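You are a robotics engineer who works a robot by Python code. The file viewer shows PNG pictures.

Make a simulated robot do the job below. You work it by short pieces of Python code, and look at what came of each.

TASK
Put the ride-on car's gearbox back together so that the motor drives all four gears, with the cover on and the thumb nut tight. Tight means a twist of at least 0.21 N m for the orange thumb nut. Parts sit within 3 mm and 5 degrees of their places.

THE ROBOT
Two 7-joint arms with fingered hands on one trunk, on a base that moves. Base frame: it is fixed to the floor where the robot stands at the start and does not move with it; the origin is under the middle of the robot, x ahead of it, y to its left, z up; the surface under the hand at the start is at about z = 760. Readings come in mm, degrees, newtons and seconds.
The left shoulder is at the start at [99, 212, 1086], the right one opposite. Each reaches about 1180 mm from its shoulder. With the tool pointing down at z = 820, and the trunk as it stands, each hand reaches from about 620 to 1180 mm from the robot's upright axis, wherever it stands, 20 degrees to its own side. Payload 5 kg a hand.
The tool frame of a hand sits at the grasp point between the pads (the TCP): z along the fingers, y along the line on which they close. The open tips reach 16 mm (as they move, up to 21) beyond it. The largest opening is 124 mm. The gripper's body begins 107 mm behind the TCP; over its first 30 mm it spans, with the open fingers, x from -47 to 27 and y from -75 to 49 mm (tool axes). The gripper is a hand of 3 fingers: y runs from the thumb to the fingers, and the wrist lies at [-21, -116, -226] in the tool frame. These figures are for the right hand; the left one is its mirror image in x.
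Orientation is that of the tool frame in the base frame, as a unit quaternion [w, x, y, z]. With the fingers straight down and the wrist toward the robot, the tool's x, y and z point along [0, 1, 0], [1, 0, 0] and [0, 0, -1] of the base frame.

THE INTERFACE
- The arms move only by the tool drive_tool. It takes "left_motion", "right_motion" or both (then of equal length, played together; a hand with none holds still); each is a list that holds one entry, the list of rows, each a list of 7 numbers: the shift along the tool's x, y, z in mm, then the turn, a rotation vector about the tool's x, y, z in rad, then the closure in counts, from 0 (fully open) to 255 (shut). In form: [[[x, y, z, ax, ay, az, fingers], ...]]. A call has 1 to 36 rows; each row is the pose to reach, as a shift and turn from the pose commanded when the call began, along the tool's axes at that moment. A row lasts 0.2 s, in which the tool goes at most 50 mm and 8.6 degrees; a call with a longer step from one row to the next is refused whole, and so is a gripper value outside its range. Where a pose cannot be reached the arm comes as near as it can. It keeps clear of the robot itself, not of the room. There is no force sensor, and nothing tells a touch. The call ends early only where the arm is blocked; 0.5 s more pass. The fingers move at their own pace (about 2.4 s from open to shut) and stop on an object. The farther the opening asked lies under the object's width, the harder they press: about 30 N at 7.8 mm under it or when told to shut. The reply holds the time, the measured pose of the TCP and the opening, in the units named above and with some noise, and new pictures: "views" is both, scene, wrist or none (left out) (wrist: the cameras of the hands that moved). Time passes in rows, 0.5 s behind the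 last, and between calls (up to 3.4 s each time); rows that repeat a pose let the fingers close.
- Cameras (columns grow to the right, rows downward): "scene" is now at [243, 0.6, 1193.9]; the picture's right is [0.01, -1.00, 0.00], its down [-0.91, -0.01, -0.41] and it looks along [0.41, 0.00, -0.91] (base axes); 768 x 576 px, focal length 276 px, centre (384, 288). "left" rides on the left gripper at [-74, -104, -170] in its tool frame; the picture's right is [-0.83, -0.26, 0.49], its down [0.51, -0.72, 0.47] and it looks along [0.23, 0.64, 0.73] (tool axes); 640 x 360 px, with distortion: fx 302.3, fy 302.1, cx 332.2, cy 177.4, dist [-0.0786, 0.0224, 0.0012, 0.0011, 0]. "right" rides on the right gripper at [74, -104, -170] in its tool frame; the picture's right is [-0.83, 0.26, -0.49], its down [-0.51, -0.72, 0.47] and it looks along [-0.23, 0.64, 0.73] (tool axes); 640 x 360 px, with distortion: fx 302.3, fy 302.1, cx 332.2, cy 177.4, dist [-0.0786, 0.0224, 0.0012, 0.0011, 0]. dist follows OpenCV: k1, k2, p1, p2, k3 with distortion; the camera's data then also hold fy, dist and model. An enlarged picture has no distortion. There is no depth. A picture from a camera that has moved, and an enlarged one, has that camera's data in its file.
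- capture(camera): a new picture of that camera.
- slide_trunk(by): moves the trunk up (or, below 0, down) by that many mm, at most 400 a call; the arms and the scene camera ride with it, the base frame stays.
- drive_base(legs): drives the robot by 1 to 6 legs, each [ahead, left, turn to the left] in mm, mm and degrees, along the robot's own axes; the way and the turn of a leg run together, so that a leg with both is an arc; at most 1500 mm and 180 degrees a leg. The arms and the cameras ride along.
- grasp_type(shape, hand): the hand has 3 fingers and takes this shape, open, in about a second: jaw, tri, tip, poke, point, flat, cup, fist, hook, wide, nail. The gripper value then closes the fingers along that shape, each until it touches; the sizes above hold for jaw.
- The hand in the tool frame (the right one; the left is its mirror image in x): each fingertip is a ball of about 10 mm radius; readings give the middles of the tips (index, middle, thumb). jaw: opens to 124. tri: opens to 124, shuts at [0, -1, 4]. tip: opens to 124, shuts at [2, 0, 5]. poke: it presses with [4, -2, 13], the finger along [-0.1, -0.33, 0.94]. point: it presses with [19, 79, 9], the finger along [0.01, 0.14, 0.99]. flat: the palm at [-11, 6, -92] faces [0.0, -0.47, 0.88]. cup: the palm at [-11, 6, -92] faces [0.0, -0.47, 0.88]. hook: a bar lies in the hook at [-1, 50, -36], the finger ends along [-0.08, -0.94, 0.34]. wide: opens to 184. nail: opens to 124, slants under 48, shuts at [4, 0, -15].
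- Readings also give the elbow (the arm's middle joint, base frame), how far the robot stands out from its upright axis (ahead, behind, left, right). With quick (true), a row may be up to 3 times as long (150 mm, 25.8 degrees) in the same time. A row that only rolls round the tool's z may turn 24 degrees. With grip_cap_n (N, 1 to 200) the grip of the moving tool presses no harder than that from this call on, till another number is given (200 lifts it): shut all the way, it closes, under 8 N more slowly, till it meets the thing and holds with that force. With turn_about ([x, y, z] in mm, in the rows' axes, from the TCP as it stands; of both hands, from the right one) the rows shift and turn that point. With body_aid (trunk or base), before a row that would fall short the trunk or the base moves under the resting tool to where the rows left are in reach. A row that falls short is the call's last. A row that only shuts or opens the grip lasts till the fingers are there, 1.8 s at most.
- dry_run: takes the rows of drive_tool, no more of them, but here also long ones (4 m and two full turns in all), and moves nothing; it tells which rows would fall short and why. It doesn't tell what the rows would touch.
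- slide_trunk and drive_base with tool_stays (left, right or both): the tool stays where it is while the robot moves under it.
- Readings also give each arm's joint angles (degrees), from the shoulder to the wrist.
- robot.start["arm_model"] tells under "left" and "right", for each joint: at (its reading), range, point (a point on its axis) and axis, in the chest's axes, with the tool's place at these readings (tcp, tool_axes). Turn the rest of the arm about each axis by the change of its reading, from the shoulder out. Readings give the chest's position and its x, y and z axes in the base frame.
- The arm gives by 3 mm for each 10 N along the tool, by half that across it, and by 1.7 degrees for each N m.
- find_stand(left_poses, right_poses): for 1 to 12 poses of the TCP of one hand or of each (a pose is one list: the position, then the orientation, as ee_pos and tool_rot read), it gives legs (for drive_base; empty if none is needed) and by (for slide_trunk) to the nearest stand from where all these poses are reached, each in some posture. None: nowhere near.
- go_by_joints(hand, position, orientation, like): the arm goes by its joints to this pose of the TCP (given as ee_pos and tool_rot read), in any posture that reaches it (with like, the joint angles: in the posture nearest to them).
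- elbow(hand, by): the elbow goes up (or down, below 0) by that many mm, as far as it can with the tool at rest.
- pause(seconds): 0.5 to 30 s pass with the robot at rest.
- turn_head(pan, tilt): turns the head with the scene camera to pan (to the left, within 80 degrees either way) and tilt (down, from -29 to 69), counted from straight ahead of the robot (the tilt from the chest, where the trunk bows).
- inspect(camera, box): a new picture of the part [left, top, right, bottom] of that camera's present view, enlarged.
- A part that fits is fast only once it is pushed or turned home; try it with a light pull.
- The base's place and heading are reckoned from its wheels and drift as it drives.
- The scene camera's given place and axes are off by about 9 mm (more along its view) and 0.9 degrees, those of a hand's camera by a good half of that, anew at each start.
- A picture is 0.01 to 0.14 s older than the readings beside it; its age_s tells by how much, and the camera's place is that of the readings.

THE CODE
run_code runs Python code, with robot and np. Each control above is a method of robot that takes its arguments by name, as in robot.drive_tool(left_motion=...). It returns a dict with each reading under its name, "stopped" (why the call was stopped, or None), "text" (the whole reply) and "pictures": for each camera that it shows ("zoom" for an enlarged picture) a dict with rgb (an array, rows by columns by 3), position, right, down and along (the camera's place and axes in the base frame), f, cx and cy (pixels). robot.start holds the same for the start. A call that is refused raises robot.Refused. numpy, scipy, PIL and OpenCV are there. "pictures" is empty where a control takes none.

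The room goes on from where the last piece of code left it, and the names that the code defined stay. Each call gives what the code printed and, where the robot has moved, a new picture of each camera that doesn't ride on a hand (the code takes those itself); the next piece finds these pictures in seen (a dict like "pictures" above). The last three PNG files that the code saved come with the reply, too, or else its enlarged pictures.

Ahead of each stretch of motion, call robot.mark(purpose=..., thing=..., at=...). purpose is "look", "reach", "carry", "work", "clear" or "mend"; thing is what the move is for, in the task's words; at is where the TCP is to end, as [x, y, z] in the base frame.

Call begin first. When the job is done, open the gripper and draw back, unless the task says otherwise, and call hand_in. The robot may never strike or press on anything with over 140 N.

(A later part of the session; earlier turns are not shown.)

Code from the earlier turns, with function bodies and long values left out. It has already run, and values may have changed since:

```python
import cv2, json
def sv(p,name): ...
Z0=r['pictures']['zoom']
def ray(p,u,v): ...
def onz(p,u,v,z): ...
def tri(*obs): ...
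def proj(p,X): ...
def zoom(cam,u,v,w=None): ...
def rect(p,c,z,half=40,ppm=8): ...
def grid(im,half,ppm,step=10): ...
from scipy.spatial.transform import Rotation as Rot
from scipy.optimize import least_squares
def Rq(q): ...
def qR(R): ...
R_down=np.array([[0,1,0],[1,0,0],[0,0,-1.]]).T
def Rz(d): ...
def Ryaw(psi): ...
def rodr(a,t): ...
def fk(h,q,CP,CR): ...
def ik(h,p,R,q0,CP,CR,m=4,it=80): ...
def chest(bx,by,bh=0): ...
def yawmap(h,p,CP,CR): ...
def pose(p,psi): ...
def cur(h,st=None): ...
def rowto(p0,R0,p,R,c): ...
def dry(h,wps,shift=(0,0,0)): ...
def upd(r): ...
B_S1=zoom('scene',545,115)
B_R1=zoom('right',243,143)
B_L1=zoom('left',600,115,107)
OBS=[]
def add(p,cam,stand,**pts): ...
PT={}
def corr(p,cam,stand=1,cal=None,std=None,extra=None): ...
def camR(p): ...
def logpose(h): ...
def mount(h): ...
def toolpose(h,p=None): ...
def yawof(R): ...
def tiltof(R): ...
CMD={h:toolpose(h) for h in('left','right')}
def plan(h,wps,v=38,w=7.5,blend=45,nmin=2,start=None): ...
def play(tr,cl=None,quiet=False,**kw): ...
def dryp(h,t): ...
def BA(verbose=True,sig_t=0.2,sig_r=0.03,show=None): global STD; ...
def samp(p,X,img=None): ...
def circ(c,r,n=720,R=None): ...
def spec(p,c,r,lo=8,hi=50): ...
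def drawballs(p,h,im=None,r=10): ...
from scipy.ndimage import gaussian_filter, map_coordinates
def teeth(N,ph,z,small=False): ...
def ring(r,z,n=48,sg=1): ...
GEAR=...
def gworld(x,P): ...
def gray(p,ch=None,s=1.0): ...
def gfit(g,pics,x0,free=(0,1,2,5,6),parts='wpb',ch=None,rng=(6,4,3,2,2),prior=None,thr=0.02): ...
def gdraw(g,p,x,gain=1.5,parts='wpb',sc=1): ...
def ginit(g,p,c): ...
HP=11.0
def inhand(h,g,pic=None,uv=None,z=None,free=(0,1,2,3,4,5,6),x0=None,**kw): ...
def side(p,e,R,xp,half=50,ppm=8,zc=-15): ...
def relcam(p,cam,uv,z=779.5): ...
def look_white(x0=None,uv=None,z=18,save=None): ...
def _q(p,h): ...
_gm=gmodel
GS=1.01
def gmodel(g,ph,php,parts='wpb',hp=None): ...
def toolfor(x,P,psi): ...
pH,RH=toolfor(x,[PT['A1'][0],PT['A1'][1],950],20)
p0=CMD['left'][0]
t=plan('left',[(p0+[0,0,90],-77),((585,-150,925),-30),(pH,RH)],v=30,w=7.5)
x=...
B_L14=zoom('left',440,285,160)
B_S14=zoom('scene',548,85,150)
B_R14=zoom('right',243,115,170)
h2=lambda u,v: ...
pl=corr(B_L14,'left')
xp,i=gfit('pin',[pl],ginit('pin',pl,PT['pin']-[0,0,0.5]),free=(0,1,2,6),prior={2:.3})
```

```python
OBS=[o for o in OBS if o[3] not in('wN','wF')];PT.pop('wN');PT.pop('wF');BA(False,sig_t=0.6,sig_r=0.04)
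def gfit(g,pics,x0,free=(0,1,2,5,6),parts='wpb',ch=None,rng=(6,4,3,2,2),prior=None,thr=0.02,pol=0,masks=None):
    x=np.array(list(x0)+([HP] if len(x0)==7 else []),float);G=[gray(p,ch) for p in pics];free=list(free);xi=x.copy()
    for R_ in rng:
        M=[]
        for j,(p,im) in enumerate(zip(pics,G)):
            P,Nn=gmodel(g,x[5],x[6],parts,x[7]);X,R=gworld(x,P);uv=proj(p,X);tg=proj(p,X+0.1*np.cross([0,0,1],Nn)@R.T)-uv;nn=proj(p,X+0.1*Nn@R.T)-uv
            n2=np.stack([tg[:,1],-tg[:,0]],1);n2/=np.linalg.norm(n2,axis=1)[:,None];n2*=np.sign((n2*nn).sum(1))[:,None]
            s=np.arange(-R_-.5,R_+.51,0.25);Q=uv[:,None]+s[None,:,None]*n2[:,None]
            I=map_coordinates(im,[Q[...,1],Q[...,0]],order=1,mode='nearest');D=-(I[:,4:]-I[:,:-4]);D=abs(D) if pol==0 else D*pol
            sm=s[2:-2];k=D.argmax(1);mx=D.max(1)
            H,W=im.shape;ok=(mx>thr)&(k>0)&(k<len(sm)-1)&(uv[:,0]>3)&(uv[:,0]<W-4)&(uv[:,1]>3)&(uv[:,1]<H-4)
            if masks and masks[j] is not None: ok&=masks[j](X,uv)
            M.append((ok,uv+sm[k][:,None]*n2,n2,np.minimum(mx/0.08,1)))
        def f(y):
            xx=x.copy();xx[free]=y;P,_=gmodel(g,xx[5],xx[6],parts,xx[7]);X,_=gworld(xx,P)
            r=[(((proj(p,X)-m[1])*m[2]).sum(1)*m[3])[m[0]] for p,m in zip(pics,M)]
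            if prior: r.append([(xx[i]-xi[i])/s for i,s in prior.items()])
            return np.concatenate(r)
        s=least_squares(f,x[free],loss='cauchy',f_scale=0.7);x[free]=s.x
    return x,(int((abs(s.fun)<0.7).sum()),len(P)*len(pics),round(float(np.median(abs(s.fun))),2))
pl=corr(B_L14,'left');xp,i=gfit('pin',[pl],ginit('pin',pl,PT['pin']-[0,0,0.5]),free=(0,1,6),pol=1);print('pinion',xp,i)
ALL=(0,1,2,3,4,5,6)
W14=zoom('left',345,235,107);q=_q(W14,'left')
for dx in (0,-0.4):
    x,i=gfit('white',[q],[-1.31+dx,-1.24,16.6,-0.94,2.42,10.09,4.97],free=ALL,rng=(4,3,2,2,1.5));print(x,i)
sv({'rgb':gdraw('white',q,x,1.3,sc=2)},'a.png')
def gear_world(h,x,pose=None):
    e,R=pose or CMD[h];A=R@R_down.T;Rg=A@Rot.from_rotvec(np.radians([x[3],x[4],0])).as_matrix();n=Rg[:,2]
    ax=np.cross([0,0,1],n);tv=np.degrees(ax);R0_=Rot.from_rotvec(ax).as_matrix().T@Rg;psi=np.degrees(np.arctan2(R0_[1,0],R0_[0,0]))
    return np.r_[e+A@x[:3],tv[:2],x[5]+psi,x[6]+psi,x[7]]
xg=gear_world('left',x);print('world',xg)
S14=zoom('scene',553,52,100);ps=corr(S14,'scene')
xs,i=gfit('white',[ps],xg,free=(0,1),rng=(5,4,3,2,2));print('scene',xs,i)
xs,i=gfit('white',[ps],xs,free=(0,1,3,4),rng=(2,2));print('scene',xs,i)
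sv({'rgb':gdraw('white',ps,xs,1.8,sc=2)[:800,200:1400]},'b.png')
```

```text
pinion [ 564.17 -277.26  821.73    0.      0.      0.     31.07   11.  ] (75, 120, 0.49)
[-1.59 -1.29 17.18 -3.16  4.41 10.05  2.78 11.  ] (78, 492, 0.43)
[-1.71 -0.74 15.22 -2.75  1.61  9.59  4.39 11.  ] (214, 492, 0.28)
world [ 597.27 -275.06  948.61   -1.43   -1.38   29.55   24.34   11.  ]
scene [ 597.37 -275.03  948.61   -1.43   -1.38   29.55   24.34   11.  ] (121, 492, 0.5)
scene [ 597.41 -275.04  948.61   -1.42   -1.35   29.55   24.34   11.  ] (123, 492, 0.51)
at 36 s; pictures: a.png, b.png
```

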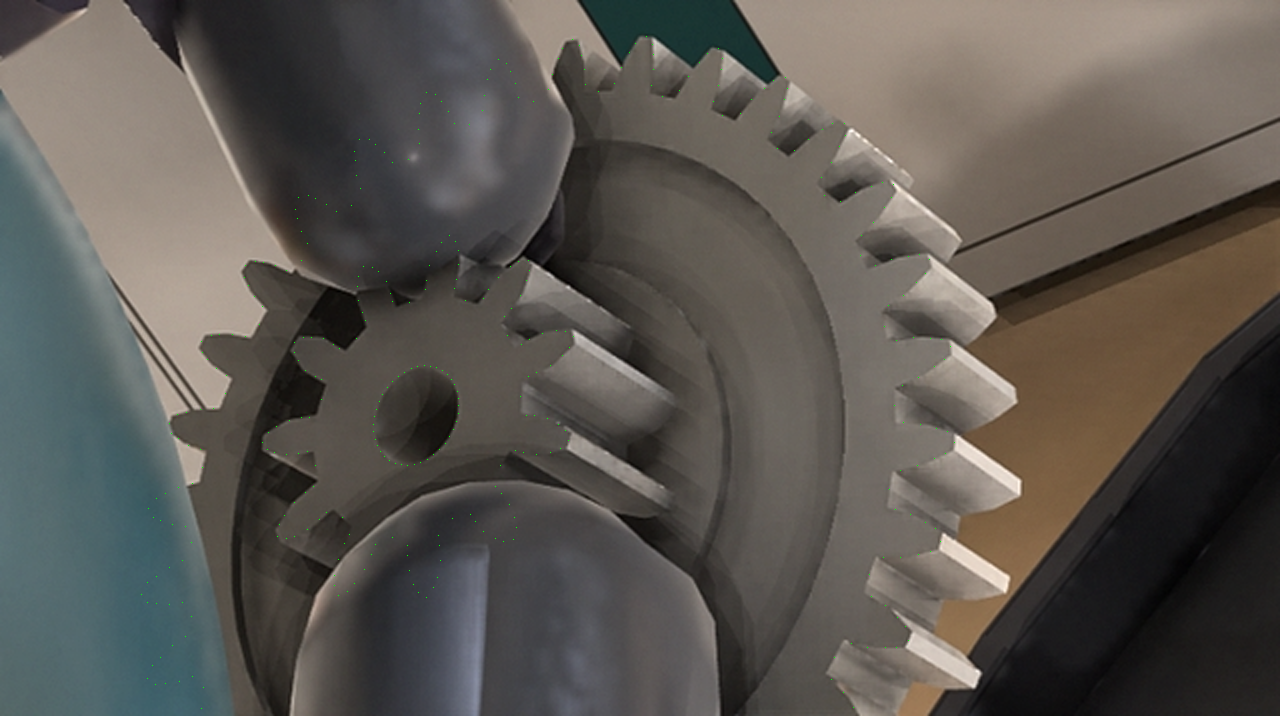

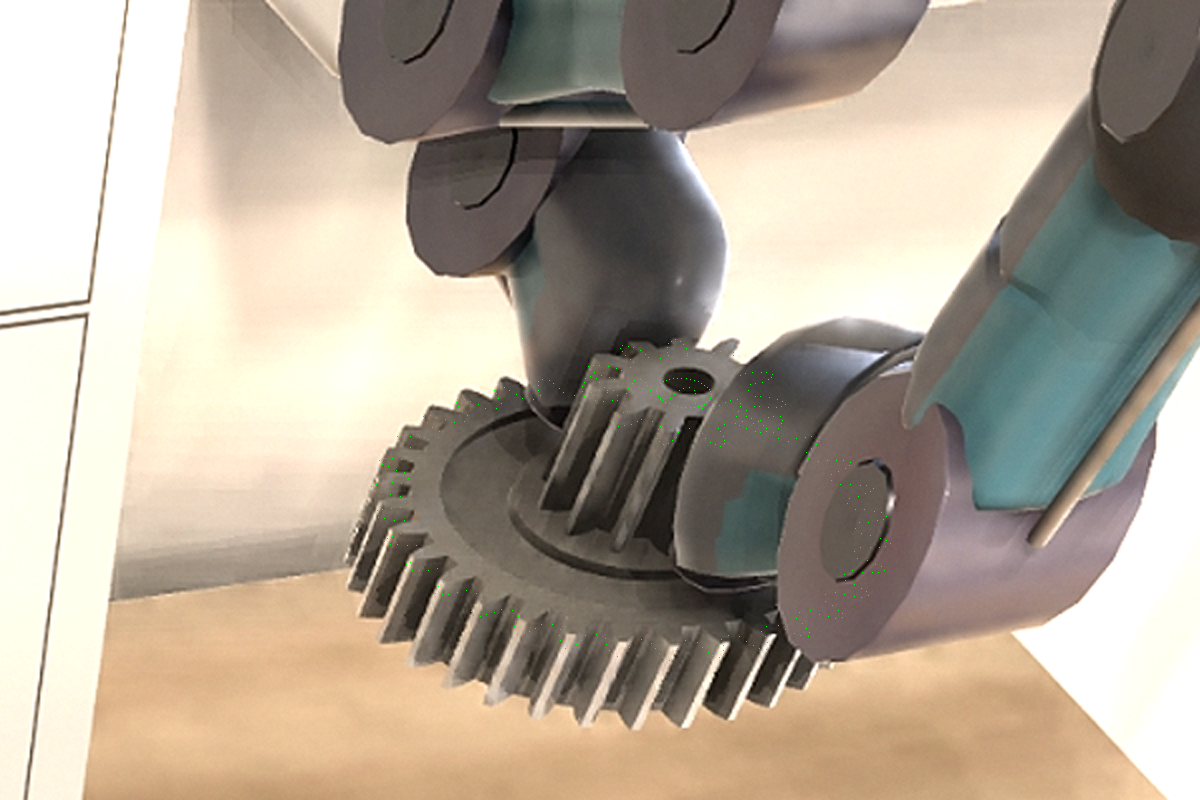

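```python
AX={'1':2.4,'2':2.9,'3':3.4,'4':3.9,'stud':4.5}
def axy(k): return PT['stud'][:2].copy() if k=='stud' else (PT['A'+k][:2]*0.75+PT['S'+k][:2]*0.25)
def adj(p,y):
    """small correction of a camera: y = shift of the world (3) and turn about the box (3, degrees)"""
    q=dict(p);R=Rot.from_rotvec(np.radians(y[3:6])).as_matrix();c=np.array([595,-315,850.])
    q['position']=R@(p['position']-c)+c+y[:3]
    for k in('right','down','along'): q[k]=R@p[k]
    return q
def boxpts(p,keys,rad=None,L=22,pin=None):
    rad=rad or AX;P=[];N=[];lab=[]
    for k in keys:
        c=axy(k);d=c-p['position'][:2];d/=np.linalg.norm(d);n=np.array([-d[1],d[0],0]);top=PT['stud'][2]-14 if k=='stud' else PT['A1'][2]-1.5
        for z in np.arange(top,top-(L if k!='4' else min(L,18)),-1.0):
            for s in(1,-1): P.append(np.r_[c,z]+s*n*rad[k]);N.append(s*n);lab.append(k)
    if pin is not None:
        a,b=teeth(10,pin[6],0,True);P+=list(a*GS+pin[:3]);N+=list(b);lab+=['pin']*len(a)
    return np.array(P),np.array(N),lab
def edges(p,im,X,N,R_,thr=0.03,pol=1):
    uv=proj(p,X);tg=np.where((abs(N[:,2])<2)[:,None],0,0)
    return uv
def register(p,keys,pin=None,rng=(7,5,3,2),fitrad=False,L=22,y0=None,sig=(1,1,1,.06,.06,.06)):
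    im=gray(p);y=np.zeros(6) if y0 is None else np.array(y0,float);rad=dict(AX)
    for R_ in rng:
        q=adj(p,y);X,N,lab=boxpts(q,keys,rad,L,pin);ispin=np.array([l=='pin' for l in lab]);uv=proj(q,X)
        T=np.where(ispin[:,None],np.cross([0,0,1],N),[0,0,1.]);tg=proj(q,X+0.1*T)-uv;nn=proj(q,X+0.1*N)-uv
        n2=np.stack([tg[:,1],-tg[:,0]],1);n2/=np.linalg.norm(n2,axis=1)[:,None];n2*=np.sign((n2*nn).sum(1))[:,None]
        s=np.arange(-R_-.5,R_+.51,0.25);Q=uv[:,None]+s[None,:,None]*n2[:,None]
        I=map_coordinates(im,[Q[...,1],Q[...,0]],order=1,mode='nearest');D=-(I[:,4:]-I[:,:-4]);sm=s[2:-2];k=D.argmax(1);mx=D.max(1)
        H,W=im.shape;ok=(mx>0.03)&(k>0)&(k<len(sm)-1)&(uv[:,0]>3)&(uv[:,0]<W-4)&(uv[:,1]>3)&(uv[:,1]<H-4);m=uv+sm[k][:,None]*n2;w=np.minimum(mx/0.1,1)
        def f(v):
            rr=dict(rad)
            if fitrad: rr.update(zip(keys,v[6:]))
            Xx,_,_=boxpts(q,keys,rr,L,pin)
            return np.r_[(((proj(adj(p,v[:6]),Xx)-m)*n2).sum(1)*w)[ok],v[:6]/sig]
        s_=least_squares(f,np.r_[y,[rad[k] for k in keys] if fitrad else []],loss='cauchy',f_scale=0.7);y=s_.x[:6]
        if fitrad: rad.update(zip(keys,s_.x[6:]))
    r=((proj(adj(p,y),boxpts(q,keys,rad,L,pin)[0])-m)*n2).sum(1);lab=np.array(lab);sg=np.where(np.arange(len(r))%2==0,1,-1)
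    info={k:(int((ok&(lab==k)).sum()),round(float(np.median((r*sg)[ok&(lab==k)])),2) if (ok&(lab==k)).any() else None) for k in list(keys)+(['pin'] if pin is not None else [])}
    return y,info,rad
def bdraw(q,keys,pin=None,gain=1.4,sc=2,im=None,L=22):
    if im is None:
        im=np.clip(q['rgb']*float(gain),0,255).astype(np.uint8);im=cv2.resize(im,None,fx=sc,fy=sc,interpolation=cv2.INTER_CUBIC)
    X=np.vstack([boxpts(q,keys,None,L,pin)[0]]+[(PT['stud'] if k=='stud' else np.r_[axy(k),PT['A1'][2]])[None] for k in keys])
    for u in (proj(q,X)+.5)*sc-.5: cv2.circle(im,(int(round(u[0])),int(round(u[1]))),1,(255,0,0),-1)
    return im
K5=['1','2','3','4','stud']
BL=zoom('left',415,275,160);pl=corr(BL,'left');yl,i,rad=register(pl,K5,xp,fitrad=True);print(yl,i,rad)
BS=zoom('scene',548,85,128);ps=corr(BS,'scene');ys,i,rad2=register(ps,K5,None,fitrad=True);print(ys,i,rad2)
sv({'rgb':bdraw(adj(pl,yl),K5,xp)},'a.png');sv({'rgb':bdraw(adj(ps,ys),K5)[400:,400:1400]},'b.png')
```

```text
[-0.07  0.1  -0.24  0.   -0.01 -0.  ] {'1': (42, 0.71), '2': (41, 0.24), '3': (42, -0.5), '4': (36, 0.28), 'stud': (43, -0.26), 'pin': (51, 0.01)} {'1': np.float64(2.4727679066200103), '2': np.float64(3.0005964131977567), '3': np.float64(3.505709798918766), '4': np.float64(4.028796564072147), 'stud': np.float64(4.012183664481235)}
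[-0.06 -0.21  0.    0.   -0.   -0.14] {'1': (44, 0.09), '2': (36, -0.28), '3': (22, 0.01), '4': (13, 0.16), 'stud': (24, -0.11)} {'1': np.float64(2.5693662729633995), '2': np.float64(3.0113420000919775), '3': np.float64(3.5363066062739064), '4': np.float64(3.9956790162247193), 'stud': np.float64(3.9073945143336437)}
at 36 s; pictures: a.png, b.png
```

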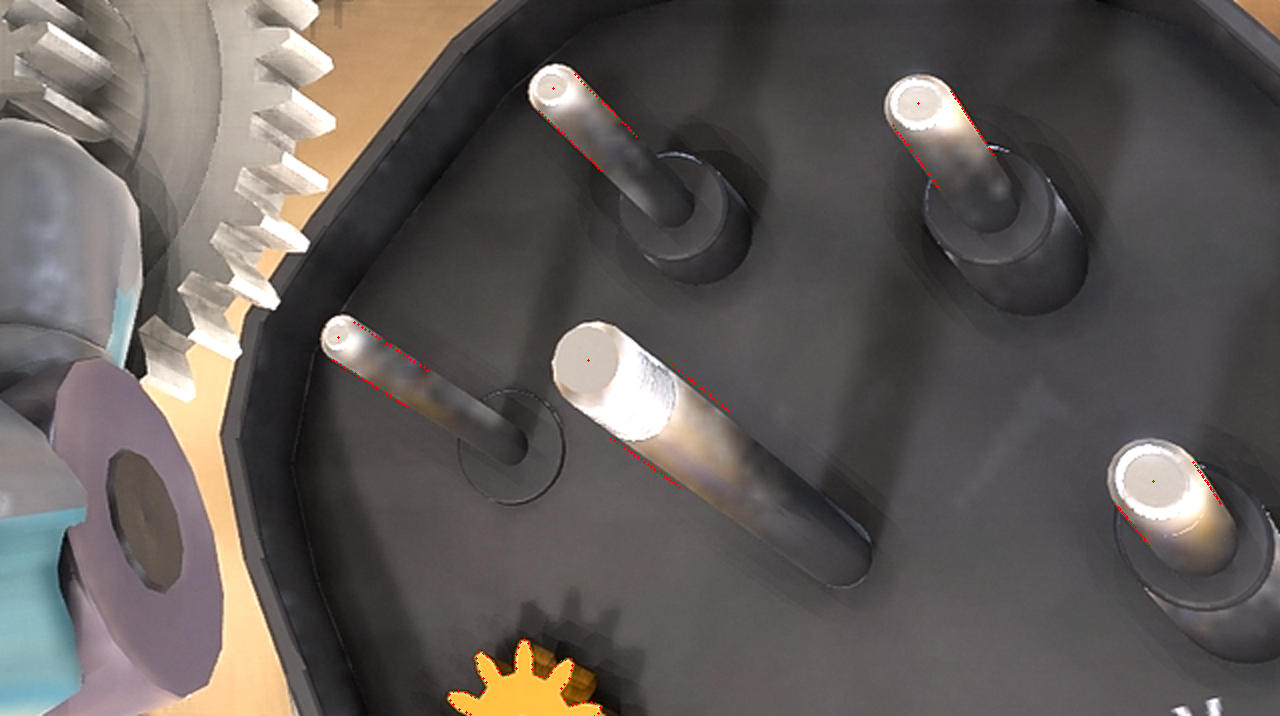

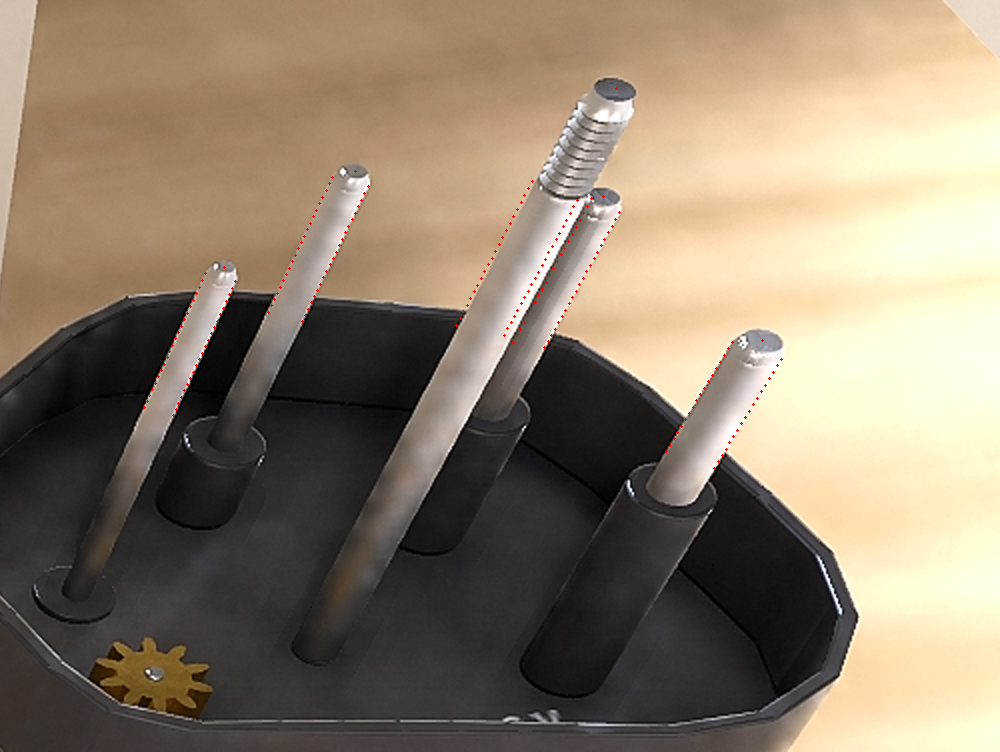

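```python
AX={'1':2.5,'2':3.0,'3':3.5,'4':4.0,'stud':4.0}
SG=(1,1,1,.03,.03,.03)
def gsearch(g,pics,x0,span=1.5,step=0.5,parts='wpb',dims=(0,1,2)):
    """coarse search of the gear's place by edge strength"""
    import itertools
    P,Nn=gmodel(g,x0[5],x0[6],parts,x0[7] if len(x0)>7 else None);X,R=gworld(np.array(x0),P);sc=[];D=[]
    offs=[]
    for d in itertools.product(np.arange(-span,span+.01,step),repeat=len(dims)):
        o=np.zeros(3);o[list(dims)]=d;offs.append(o)
    offs=np.array(offs);tot=np.zeros(len(offs))
    for p in pics:
        im=gray(p,None,1.3);gy,gx=np.gradient(im);uv=proj(p,X);tg=proj(p,X+0.1*np.cross([0,0,1],Nn)@R.T)-uv;n2=np.stack([tg[:,1],-tg[:,0]],1);n2/=np.linalg.norm(n2,axis=1)[:,None]
        J=np.stack([proj(p,X+e)-uv for e in np.eye(3)],2);U=uv[None]+np.einsum('nij,oj->oni',J,offs)
        v=map_coordinates(gx,[U[...,1],U[...,0]],order=1)*n2[:,0]+map_coordinates(gy,[U[...,1],U[...,0]],order=1)*n2[:,1]
        s=np.minimum(abs(v),0.08).mean(1);tot+=s/s.mean()
    x=np.array(x0,float);x[:3]+=offs[tot.argmax()];return x
yl,i,_=register(pl,K5,xp,sig=SG);ys,i2,_=register(ps,['1','2','4'],None,sig=SG);print(yl,i,ys,i2)
ql=adj(corr(W14,'left'),yl);qs=adj(corr(S14,'scene'),ys)
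e,R=toolpose('left');x0=gear_world('left',x,(e,R));print('hand cam alone',gfit('white',[ql],gsearch('white',[ql],x0,1,0.25,dims=(0,1)),free=ALL,rng=(3,2,1.5)))
x1=gsearch('white',[ql,qs],x0,2.4,0.3);print(x1)
xg,i=gfit('white',[ql,qs],x1,free=ALL,rng=(3,2,2,1.5));print('joint',xg,i)
print('axle',axy('1'))
sv({'rgb':gdraw('white',ql,xg,1.3,sc=2)},'a.png');sv({'rgb':gdraw('white',qs,xg,1.8,sc=2)[200:800,400:1200]},'b.png')
```

```text
[-0.07  0.11 -0.26  0.   -0.    0.  ] {'1': (41, 0.74), '2': (40, -0.0), '3': (42, -0.49), '4': (36, 0.26), 'stud': (43, -0.26), 'pin': (51, -0.02)} [-0.18 -0.14 -0.   -0.    0.   -0.01] {'1': (44, 0.24), '2': (35, -0.26), '4': (13, -0.01)}
hand cam alone (array([ 598.31, -275.1 ,  948.91,   -1.45,   -1.2 ,   29.63,   24.4 ,   11.  ]), (211, 492, 0.26))
[ 598.1  -275.5   949.44   -1.43   -1.19   29.65   24.44   11.  ]
joint [ 598.09 -275.4   949.37   -1.57   -1.12   29.68   24.4    11.  ] (394, 984, 0.4)
axle [ 597.69 -274.73]
at 36 s; pictures: a.png, b.png
```

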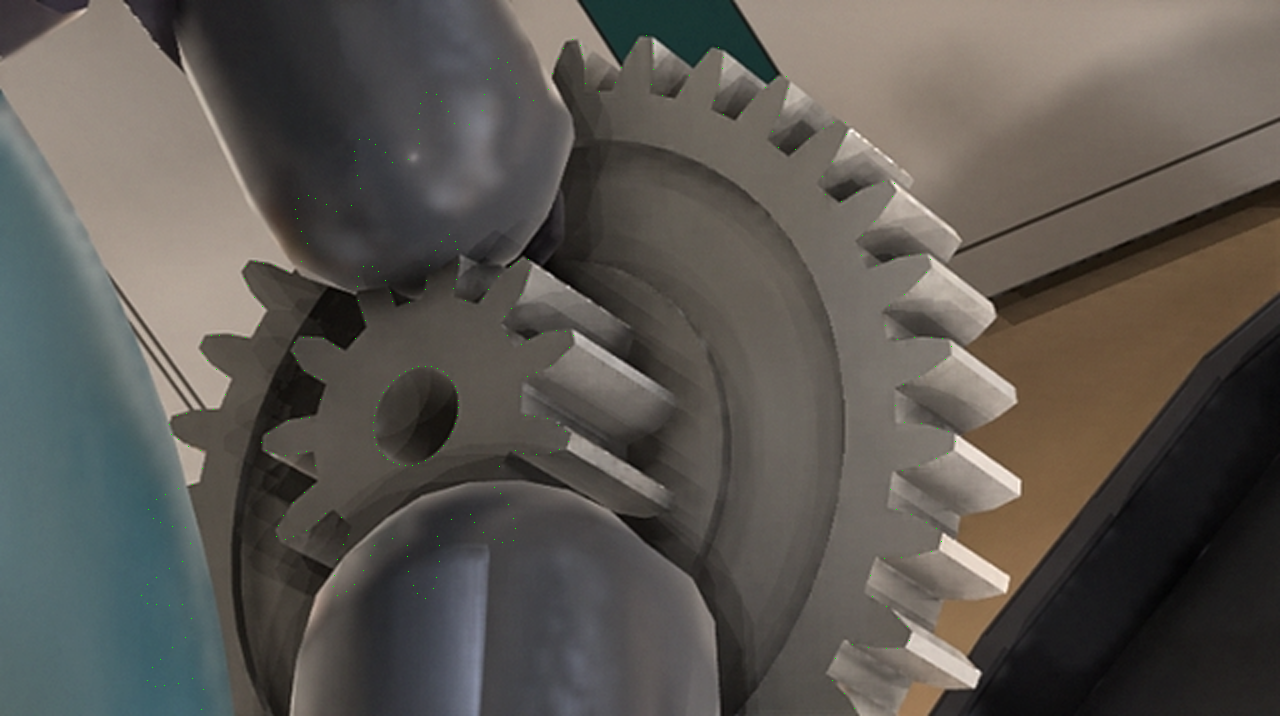

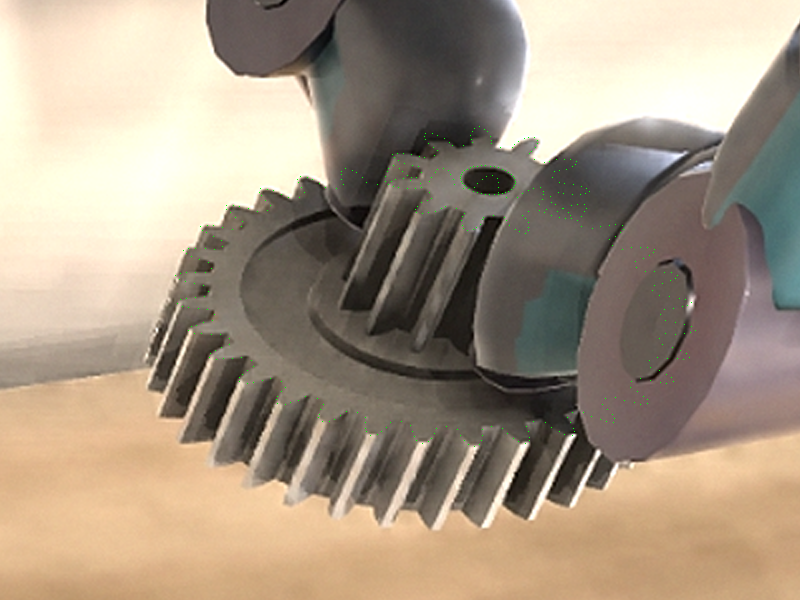

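```python
def meshphase(c_w,N,c_p,n,ph_p):
    b=np.degrees(np.arctan2(c_w[1]-c_p[1],c_w[0]-c_p[0]));dp=(ph_p-b+180/n)%(360/n)-180/n
    return (b+180-dp*n/N+180/N)%(360/N)
def wrap(a,per): return (a+per/2)%per-per/2
def corrected(h,xg,P,dpsi=0,level=1.0):
    """commanded pose that takes the held part from its measured pose xg to top centre P, level, turned by dpsi"""
    Rg=Rot.from_rotvec(np.radians([xg[3],xg[4],0])*level).as_matrix();A=Rz(dpsi)@Rg.T;e,R=CMD[h]
    return np.array(P,float)+A@(e-xg[:3]),A@R
want=meshphase(axy('1'),32,xp[:2],10,xp[6]);dpsi=(want-xg[5])%11.25-11.25;print(want,dpsi)
pT,RT=corrected('left',xg,[*axy('1'),890.0],dpsi)
t=plan('left',[(pT,RT)],v=14)
robot.mark(purpose='carry',thing='white gear',at=[float(v) for v in pT])
r=play({'left':t})
def measure(h,g,x0,keysH,keysS,pin=None,span=1.5,parts='wpb',crop=True,scene=True):
    ch=corr(robot.capture(camera=h)['pictures'][h],h);u=proj(ch,np.array(x0[:3])-[0,0,8])[0];W=zoom(h,*u,107)
    tops=np.array([np.r_[axy(k),860] for k in keysH]);ub=proj(ch,tops);lo,hi=ub.min(0)-15,ub.max(0)+25;w=max(hi[0]-lo[0],(hi[1]-lo[1])*16/9,128)
    B=corr(zoom(h,*(lo+hi)/2,min(w,260)),h);yh,ih,_=register(B,keysH,pin,sig=SG,rng=(9,6,4,3,2));print('reg hand',yh,ih)
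    qs_=[adj(corr(W,h),yh)];ims=[bdraw(adj(B,yh),keysH,pin,sc=1)]
    if scene:
        cs=corr(robot.capture(camera='scene')['pictures']['scene'],'scene');u=proj(cs,[600,-315,872])[0];Bs=corr(zoom('scene',*u,128),'scene')
        ys,i2,_=register(Bs,keysS,None,sig=SG);print('reg scene',ys,i2);qs_.append(adj(Bs,ys))
    x1=gsearch(g,qs_,x0,span,0.3,parts);xg,i=gfit(g,qs_,x1,free=ALL if GEAR[g]['n'] else ALL[:6],rng=(3,2,2,1.5),parts=parts);print('joint',xg,i)
    xh,i=gfit(g,qs_[:1],xg,free=ALL if GEAR[g]['n'] else ALL[:6],rng=(2,1.5),parts=parts);print('hand ',xh,i)
    sv({'rgb':np.hstack([ims[0],gdraw(g,qs_[0],xg,1.3,parts)])},'a.png')
    if scene:
        im=bdraw(qs_[1],keysS,im=gdraw(g,qs_[1],xg,1.6,parts,sc=2));sv({'rgb':im[100:1000,200:1400]},'b.png')
    return xg
xg=measure('left','white',[*axy('1'),890,0,0,xg[5]+dpsi,xg[6]+dpsi,11],['2','3','4','stud'],['1','2','4'],xp)
print('off',xg[:2]-axy('1'),'phase',wrap(xg[5]-want,11.25))
```

```text
1.5947386721753105 -5.584845844482825
left t 37.7 rows 7 at [ 599.15 -270.08  874.3 ] err [0.49 2.22 0.13] yaw 14.29 tilt [1.09 3.11] gap 12.9 cl 255.0 
   tips [[-5.8, 14.9, -13.6], [11.9, -2.2, -71.2], [-2.7, -21.1, -16.2]] q [125.5, -5.1, -88.2, 73.9, 50.1, -95.4, 89.7] chest [-133.3, 1.0, 1100.0]
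reg hand [ 2.67 -0.06  0.    0.    0.   -0.75] {'2': (44, 0.02), '3': (12, 0.08), '4': (16, 0.34), 'stud': (39, -0.04), 'pin': (0, None)}
reg scene [ 0.07  0.12  0.    0.   -0.   -0.  ] {'1': (25, -0.07), '2': (5, -0.56), '4': (14, 0.0)}
joint [ 599.12 -273.5   891.     -0.49    0.37   23.6    17.95   11.  ] (240, 984, 0.43)
hand  [ 599.94 -272.56  889.46   -0.25    0.13   23.33   18.15   11.  ] (149, 492, 0.37)
off [1.43 1.22] phase -0.49962786394962677
at 38 s; pictures: scene, a.png, b.png
```

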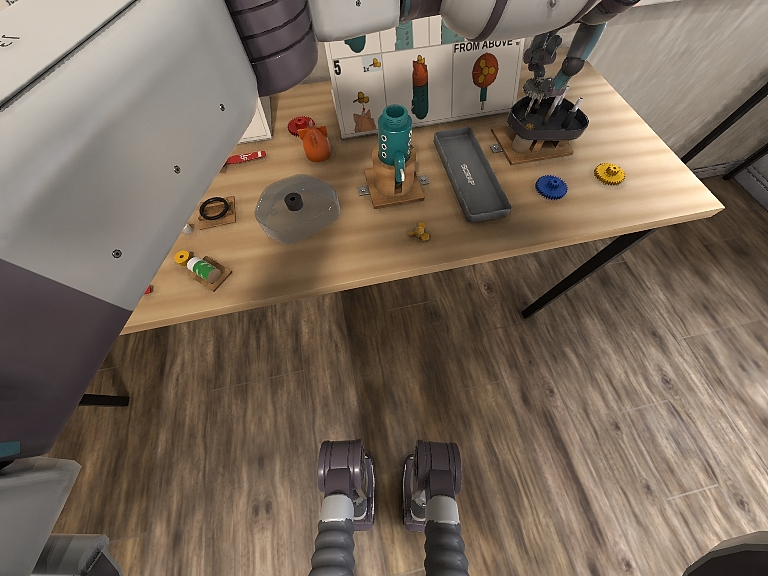

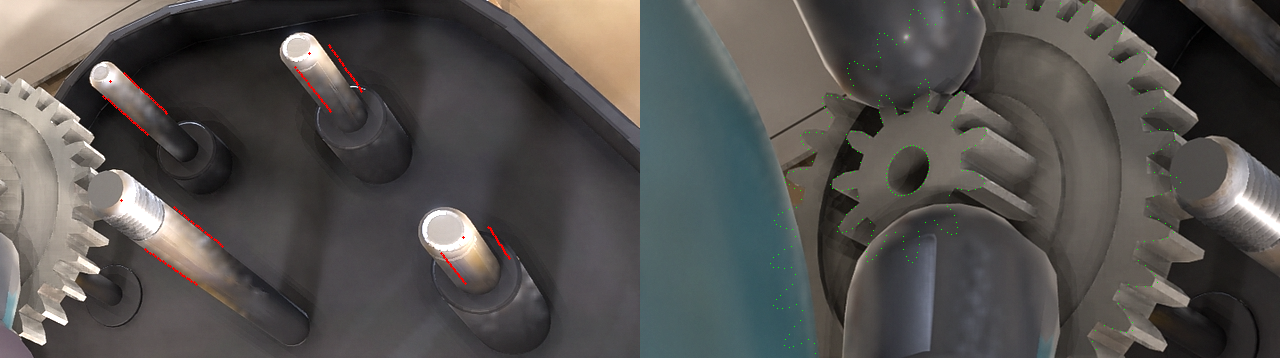

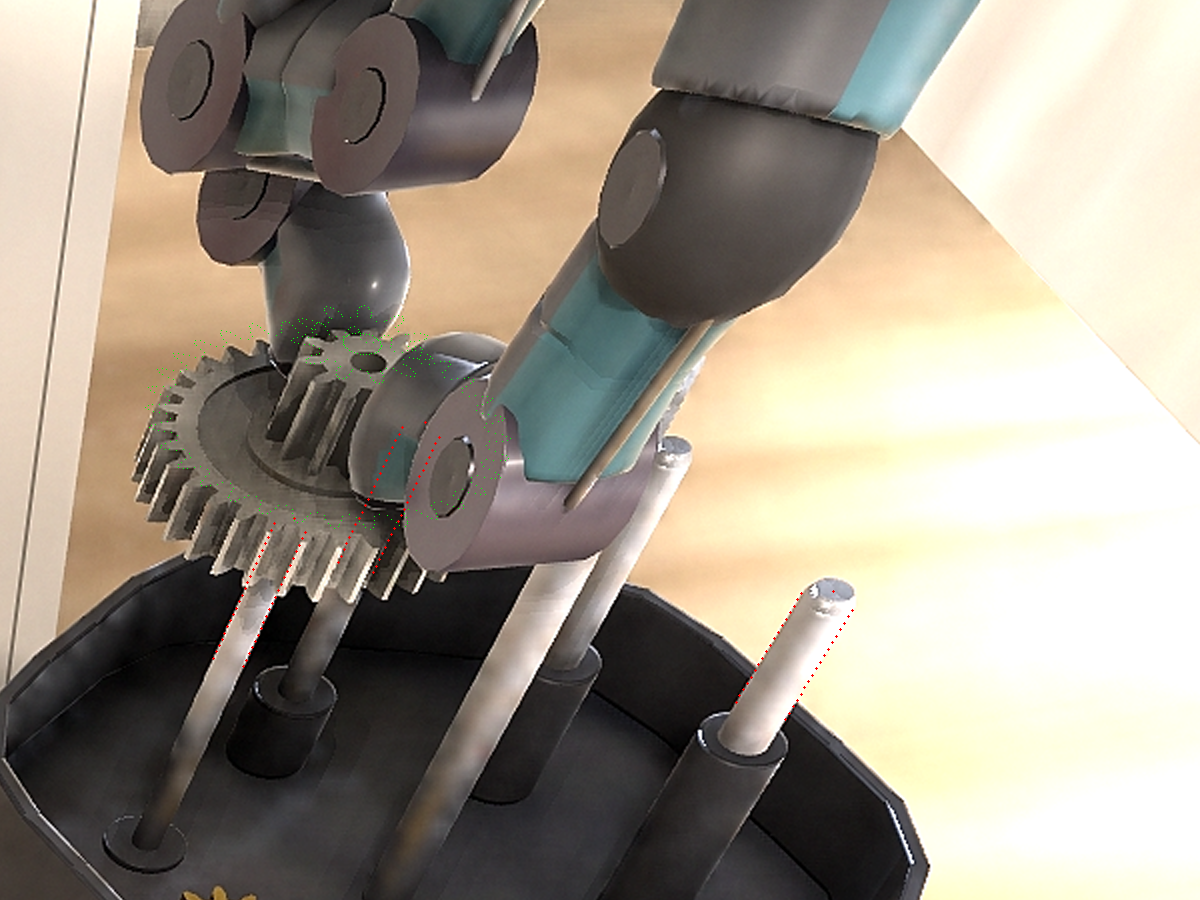

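```python
import itertools
def cmdcam(p,h,w=0.3):
    """camera data from the commanded pose, blended with the reading"""
    t,Q,_=mount(h);e,R=CMD[h];q=dict(p);Rc=R@Q
    q.update(position=(1-w)*(e+R@t)+w*np.array(p['position']));return corr(q,h)
def boxmodel(p,keys,pin=None,zr=None,discs=True):
    P=[];N=[];T=[];pol=[];lab=[]
    for k in keys:
        c=axy(k);d=c-p['position'][:2];d/=np.linalg.norm(d);n=np.array([-d[1],d[0],0]);zt=PT['stud'][2] if k=='stud' else PT['A1'][2]
        hi,lo=(zt-14,zt-40) if k=='stud' else (zt-1.5,max(zt-26,PT['S'+k][2]+4))
        if zr and k in zr: hi,lo=zr[k]
        for z in np.arange(hi,lo,-1.0):
            for s in(1,-1): P.append(np.r_[c,z]+s*n*AX[k]);N.append(s*n);T.append([0,0,1.]);pol.append(0);lab.append(k)
        if discs and not(zr and k in zr):
            for a in np.arange(24)*np.pi/12:
                e=np.array([np.cos(a),np.sin(a),0]);P.append(np.r_[c,zt]+e*DISC[k]);N.append(e);T.append([-e[1],e[0],0]);pol.append(0);lab.append('d'+k)
    if pin is not None:
        a,b=teeth(10,pin[6],0,True);P+=list(a*GS+pin[:3]);N+=list(b);T+=list(np.cross([0,0,1],b));pol+=[1]*len(a);lab+=['pin']*len(a)
    return np.array(P),np.array(N),np.array(T),np.array(pol),np.array(lab)
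DISC={'1':1.45,'2':1.95,'3':2.45,'4':2.95,'stud':2.95}
def normals(p,X,N,T):
    uv=proj(p,X);tg=proj(p,X+0.1*T)-uv;nn=proj(p,X+0.1*N)-uv
    n2=np.stack([tg[:,1],-tg[:,0]],1);n2/=np.linalg.norm(n2,axis=1)[:,None];return uv,n2*np.sign((n2*nn).sum(1))[:,None]
def register(p,keys,pin=None,zr=None,span=2.5,sig=(1,1,1,.03,.03,.03),discs=True,clicks=None):
    X,N,T,pol,lab=boxmodel(p,keys,pin,zr,discs);y=np.zeros(6)
    if clicks:
        Xc=np.array([np.r_[axy(k),PT['stud' if k=='stud' else 'A1'][2]] if k in AX else PT[k] for k in clicks]);U=np.array(list(clicks.values()),float)
        y=least_squares(lambda v:np.r_[(proj(adj(p,v),Xc)-U).ravel(),v/sig],y).x
    else:
        im=gray(p,None,1.3);gy,gx=np.gradient(im);uv,n2=normals(p,X,N,T)
        offs=np.array(list(itertools.product(np.arange(-span,span+.01,0.25),np.arange(-span,span+.01,0.25),np.arange(-1.5,1.6,0.5))))
        J=np.stack([proj(p,X-e)-uv for e in np.eye(3)],2);U=uv[None]+np.einsum('nij,oj->oni',J,offs)
        v=map_coordinates(gx,[U[...,1],U[...,0]],order=1)*n2[:,0]+map_coordinates(gy,[U[...,1],U[...,0]],order=1)*n2[:,1]
        s=np.minimum(abs(v),0.06).mean(1);y[:3]=offs[(s/s.max()-0.01*(offs**2).sum(1)).argmax()]
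    im=gray(p)
    for R_ in (3,2,1.5):
        q=adj(p,y);uv,n2=normals(q,X,N,T);s=np.arange(-R_-.5,R_+.51,0.25);Q=uv[:,None]+s[None,:,None]*n2[:,None]
        I=map_coordinates(im,[Q[...,1],Q[...,0]],order=1,mode='nearest');D=-(I[:,4:]-I[:,:-4]);D=np.where(pol[:,None]==0,abs(D),D);sm=s[2:-2];k=D.argmax(1);mx=D.max(1)
        H,W=im.shape;ok=(mx>0.02)&(k>0)&(k<len(sm)-1)&(uv[:,0]>3)&(uv[:,0]<W-4)&(uv[:,1]>3)&(uv[:,1]<H-4);m=uv+sm[k][:,None]*n2;w=np.minimum(mx/0.06,1)
        y=least_squares(lambda v:np.r_[(((proj(adj(p,v),X)-m)*n2).sum(1)*w)[ok]*0.5,v/sig],y,loss='soft_l1',f_scale=0.5).x
    r=((proj(adj(p,y),X)-m)*n2).sum(1)
    return y,{str(k):'%d/%d'%((ok&(lab==k)&(abs(r)<1)).sum(),(lab==k).sum()) for k in dict.fromkeys(lab)},X
def dots(im,q,X,sc=1,col=(255,0,0)):
    for u in (proj(q,X)+.5)*sc-.5:
        if 0<=u[0]<im.shape[1]-1 and 0<=u[1]<im.shape[0]-1: im[int(round(u[1])),int(round(u[0]))]=col
    return im
def big(p,gain=1.3,sc=2): return cv2.resize(np.clip(p['rgb']*float(gain),0,255).astype(np.uint8),None,fx=sc,fy=sc,interpolation=cv2.INTER_CUBIC)
MS={}
def measure(h,g,x0,keysH,keysS,pin=None,span=2.1,parts='wpb',zrS=None,zrH=None,scene=True,clicks=None):
    ch=cmdcam(robot.capture(camera=h)['pictures'][h],h);u=proj(ch,np.array(x0[:3])-[0,0,8])[0];W=zoom(h,*u,107)
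    ub=proj(ch,boxmodel(ch,keysH,pin,zrH)[0]);lo,hi=ub.min(0)-10,ub.max(0)+10;w=max(hi[0]-lo[0],(hi[1]-lo[1])*16/9,107)
    B=cmdcam(zoom(h,*(lo+hi)/2,min(w,280)),h);yh,ih,Xh=register(B,keysH,pin,zrH,clicks=clicks);print('reg hand',yh,ih)
    qs_=[adj(cmdcam(W,h),yh)];imB=dots(big(B),adj(B,yh),Xh,2)
    if scene:
        cs=corr(robot.capture(camera='scene')['pictures']['scene'],'scene');u=proj(cs,[600,-315,872])[0];Bs=corr(zoom('scene',*u,128),'scene')
        ys,i2,Xs=register(Bs,keysS,None,zrS,span=1.5);print('reg scene',ys,i2);qs_.append(adj(Bs,ys))
    fr=ALL if GEAR[g]['n'] else ALL[:6]
    x1=gsearch(g,qs_,x0,span,0.3,parts);xg,i=gfit(g,qs_,x1,free=fr,rng=(3,2,2,1.5),parts=parts);print('joint',xg,i)
    xh,i=gfit(g,qs_[:1],xg,free=fr,rng=(2,1.5),parts=parts);print('hand ',xh,i)
    sv({'rgb':imB},'a.png');sv({'rgb':gdraw(g,qs_[0],xg,1.3,parts,sc=2)},'b.png')
    if scene:
        im=dots(gdraw(g,qs_[1],xg,1.5,parts,sc=2),qs_[1],Xs,2);sv({'rgb':im[200:1000,250:1250]},'c.png')
    MS.update(q=qs_,B=adj(B,yh));return xg
xg=measure('left','white',[*axy('1'),890,0,0,24.1,18.8,11],['2','3','4','stud'],['1','3','4','stud'],None,zrS={'1':(855,825),'stud':(862,835)})
print('off',xg[:2]-axy('1'),'phase',wrap(xg[5]-want,11.25))
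```

```text
reg hand [ 0.9  -0.39 -0.31 -0.    0.01 -0.01] {'2': '50/50', 'd2': '16/24', '3': '47/50', 'd3': '15/24', '4': '34/36', 'd4': '14/24', 'stud': '51/52', 'dstud': '17/24'}
reg scene [-0.02  0.11 -0.18  0.   -0.   -0.  ] {'1': '58/60', '3': '27/50', 'd3': '18/24', '4': '29/36', 'd4': '22/24', 'stud': '54/54'}
joint [ 597.03 -274.83  889.3    -0.54   -0.11   23.78   18.62   11.  ] (403, 984, 0.27)
hand  [ 597.59 -274.16  888.21   -0.49   -0.03   23.81   18.65   11.  ] (188, 492, 0.28)
off [-0.66 -0.1 ] phase -0.31697727083644267
at 38 s; pictures: a.png, b.png, c.png
```

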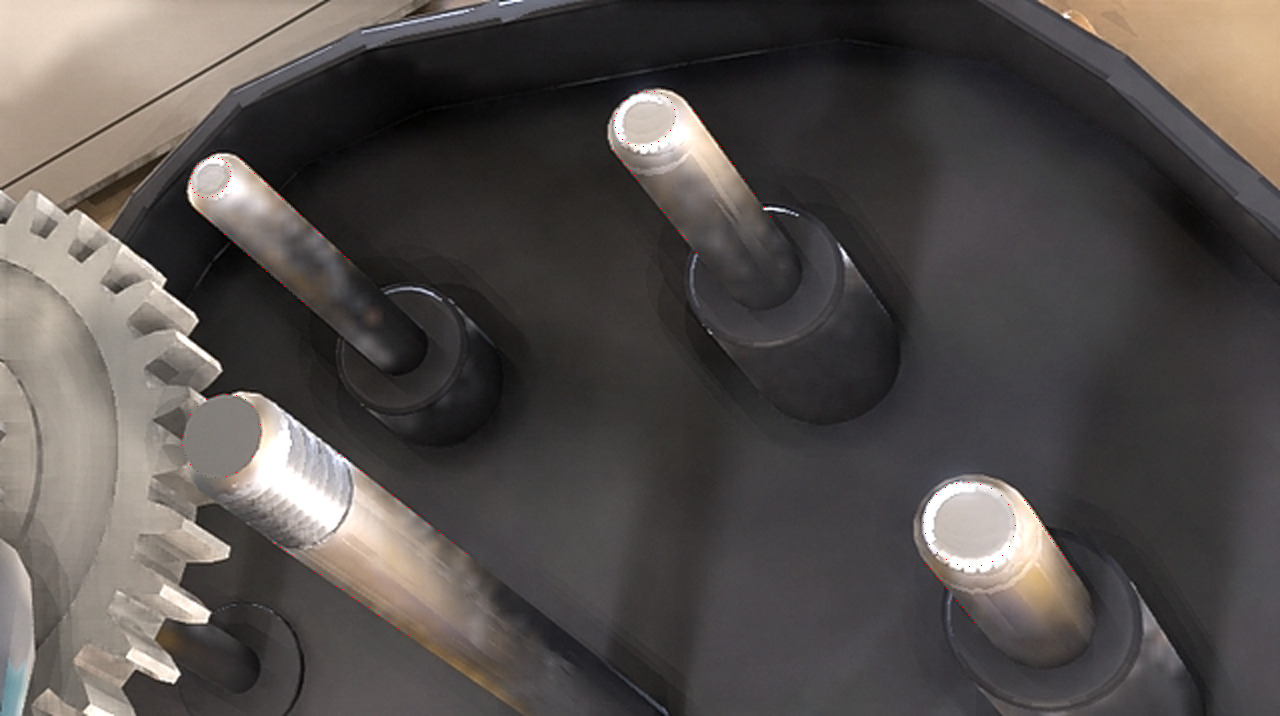

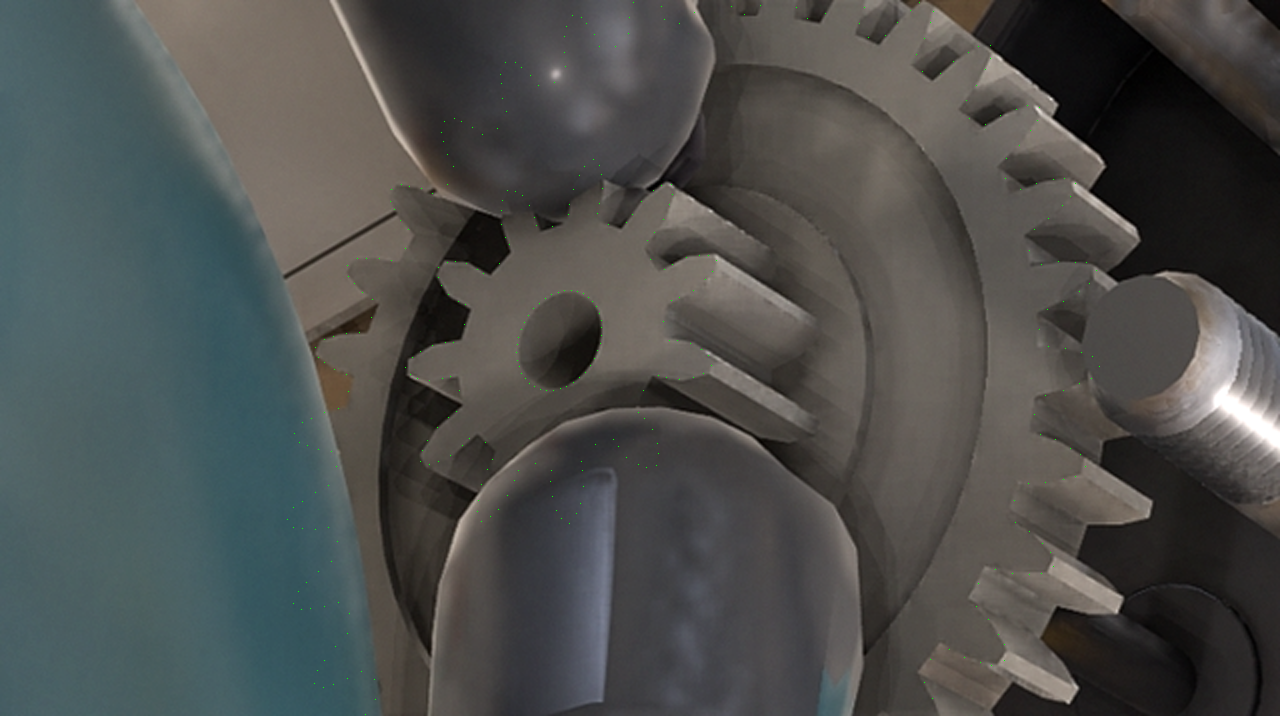

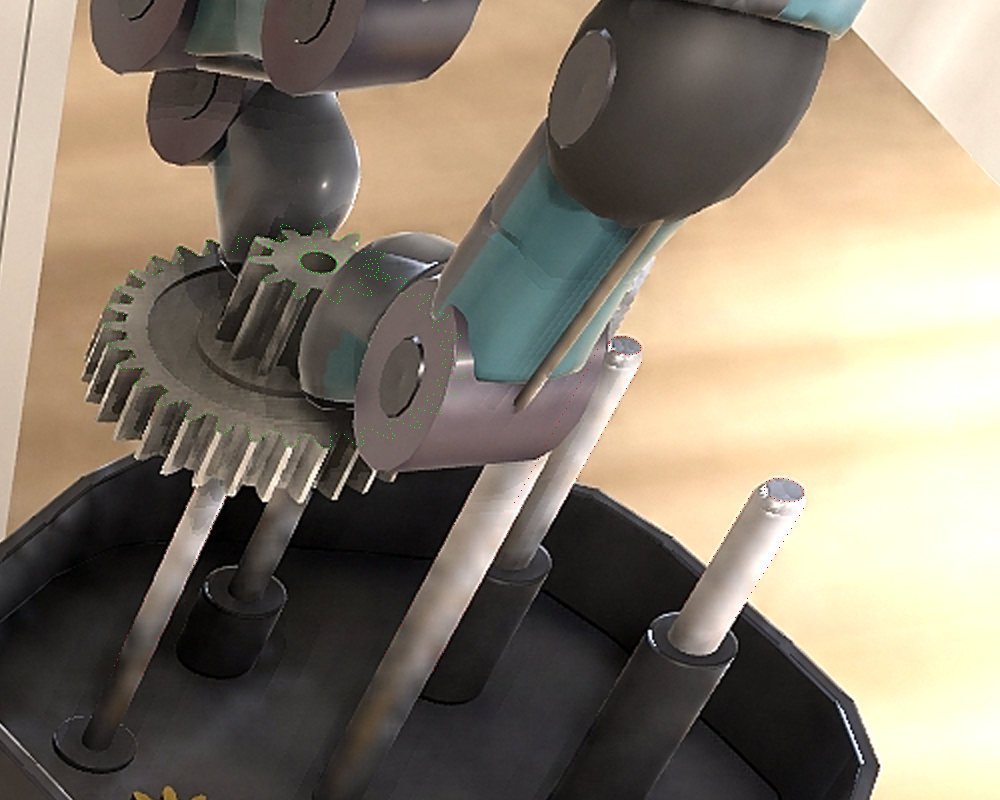

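```python
dpsi=-wrap(xg[5]-want,11.25)
p1,R1_=corrected('left',xg,[*axy('1'),888.0],dpsi);p2=p1-[0,0,7]
robot.mark(purpose='carry',thing='white gear',at=[float(v) for v in p2])
r=play({'left':[(p1,R1_),(p1-[0,0,1.5],R1_),(p1-[0,0,3.5],R1_),(p2,R1_)]})
xg=measure('left','white',[*axy('1'),881,0,0,xg[5]+dpsi,xg[6]+dpsi,11],['2','3','4','stud'],['1','3','4','stud'],None,zrS={'1':(846,825),'stud':(855,830)})
print('off',xg[:2]-axy('1'),'phase',wrap(xg[5]-want,11.25))
```

```text
left t 38.8 rows 4 at [ 600.14 -271.5   866.21] err [0.87 0.54 0.31] yaw 14.74 tilt [1.16 3.85] gap 12.9 cl 255.0 
   tips [[-5.8, 14.9, -13.6], [11.7, -2.3, -69.2], [-2.7, -21.1, -16.2]] q [125.0, -5.7, -88.6, 73.1, 49.6, -95.8, 89.9] chest [-133.0, 1.0, 1099.9]
reg hand [ 0.43 -0.78 -0.57  0.    0.01  0.  ] {'2': '50/50', 'd2': '18/24', '3': '49/50', 'd3': '16/24', '4': '34/36', 'd4': '14/24', 'stud': '52/52', 'dstud': '9/24'}
reg scene [-0.02  0.12 -0.21 -0.   -0.   -0.  ] {'1': '38/42', '3': '36/50', 'd3': '20/24', '4': '33/36', 'd4': '20/24', 'stud': '50/50'}
joint [ 597.45 -275.3   881.26    0.77    0.     23.93   18.68   11.  ] (376, 984, 0.34)
hand  [ 597.93 -274.68  880.22    0.67   -0.06   23.96   18.88   11.  ] (170, 492, 0.33)
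off [-0.24 -0.58] phase -0.16472093344135175
at 39 s; pictures: scene, a.png, b.png, c.png
```

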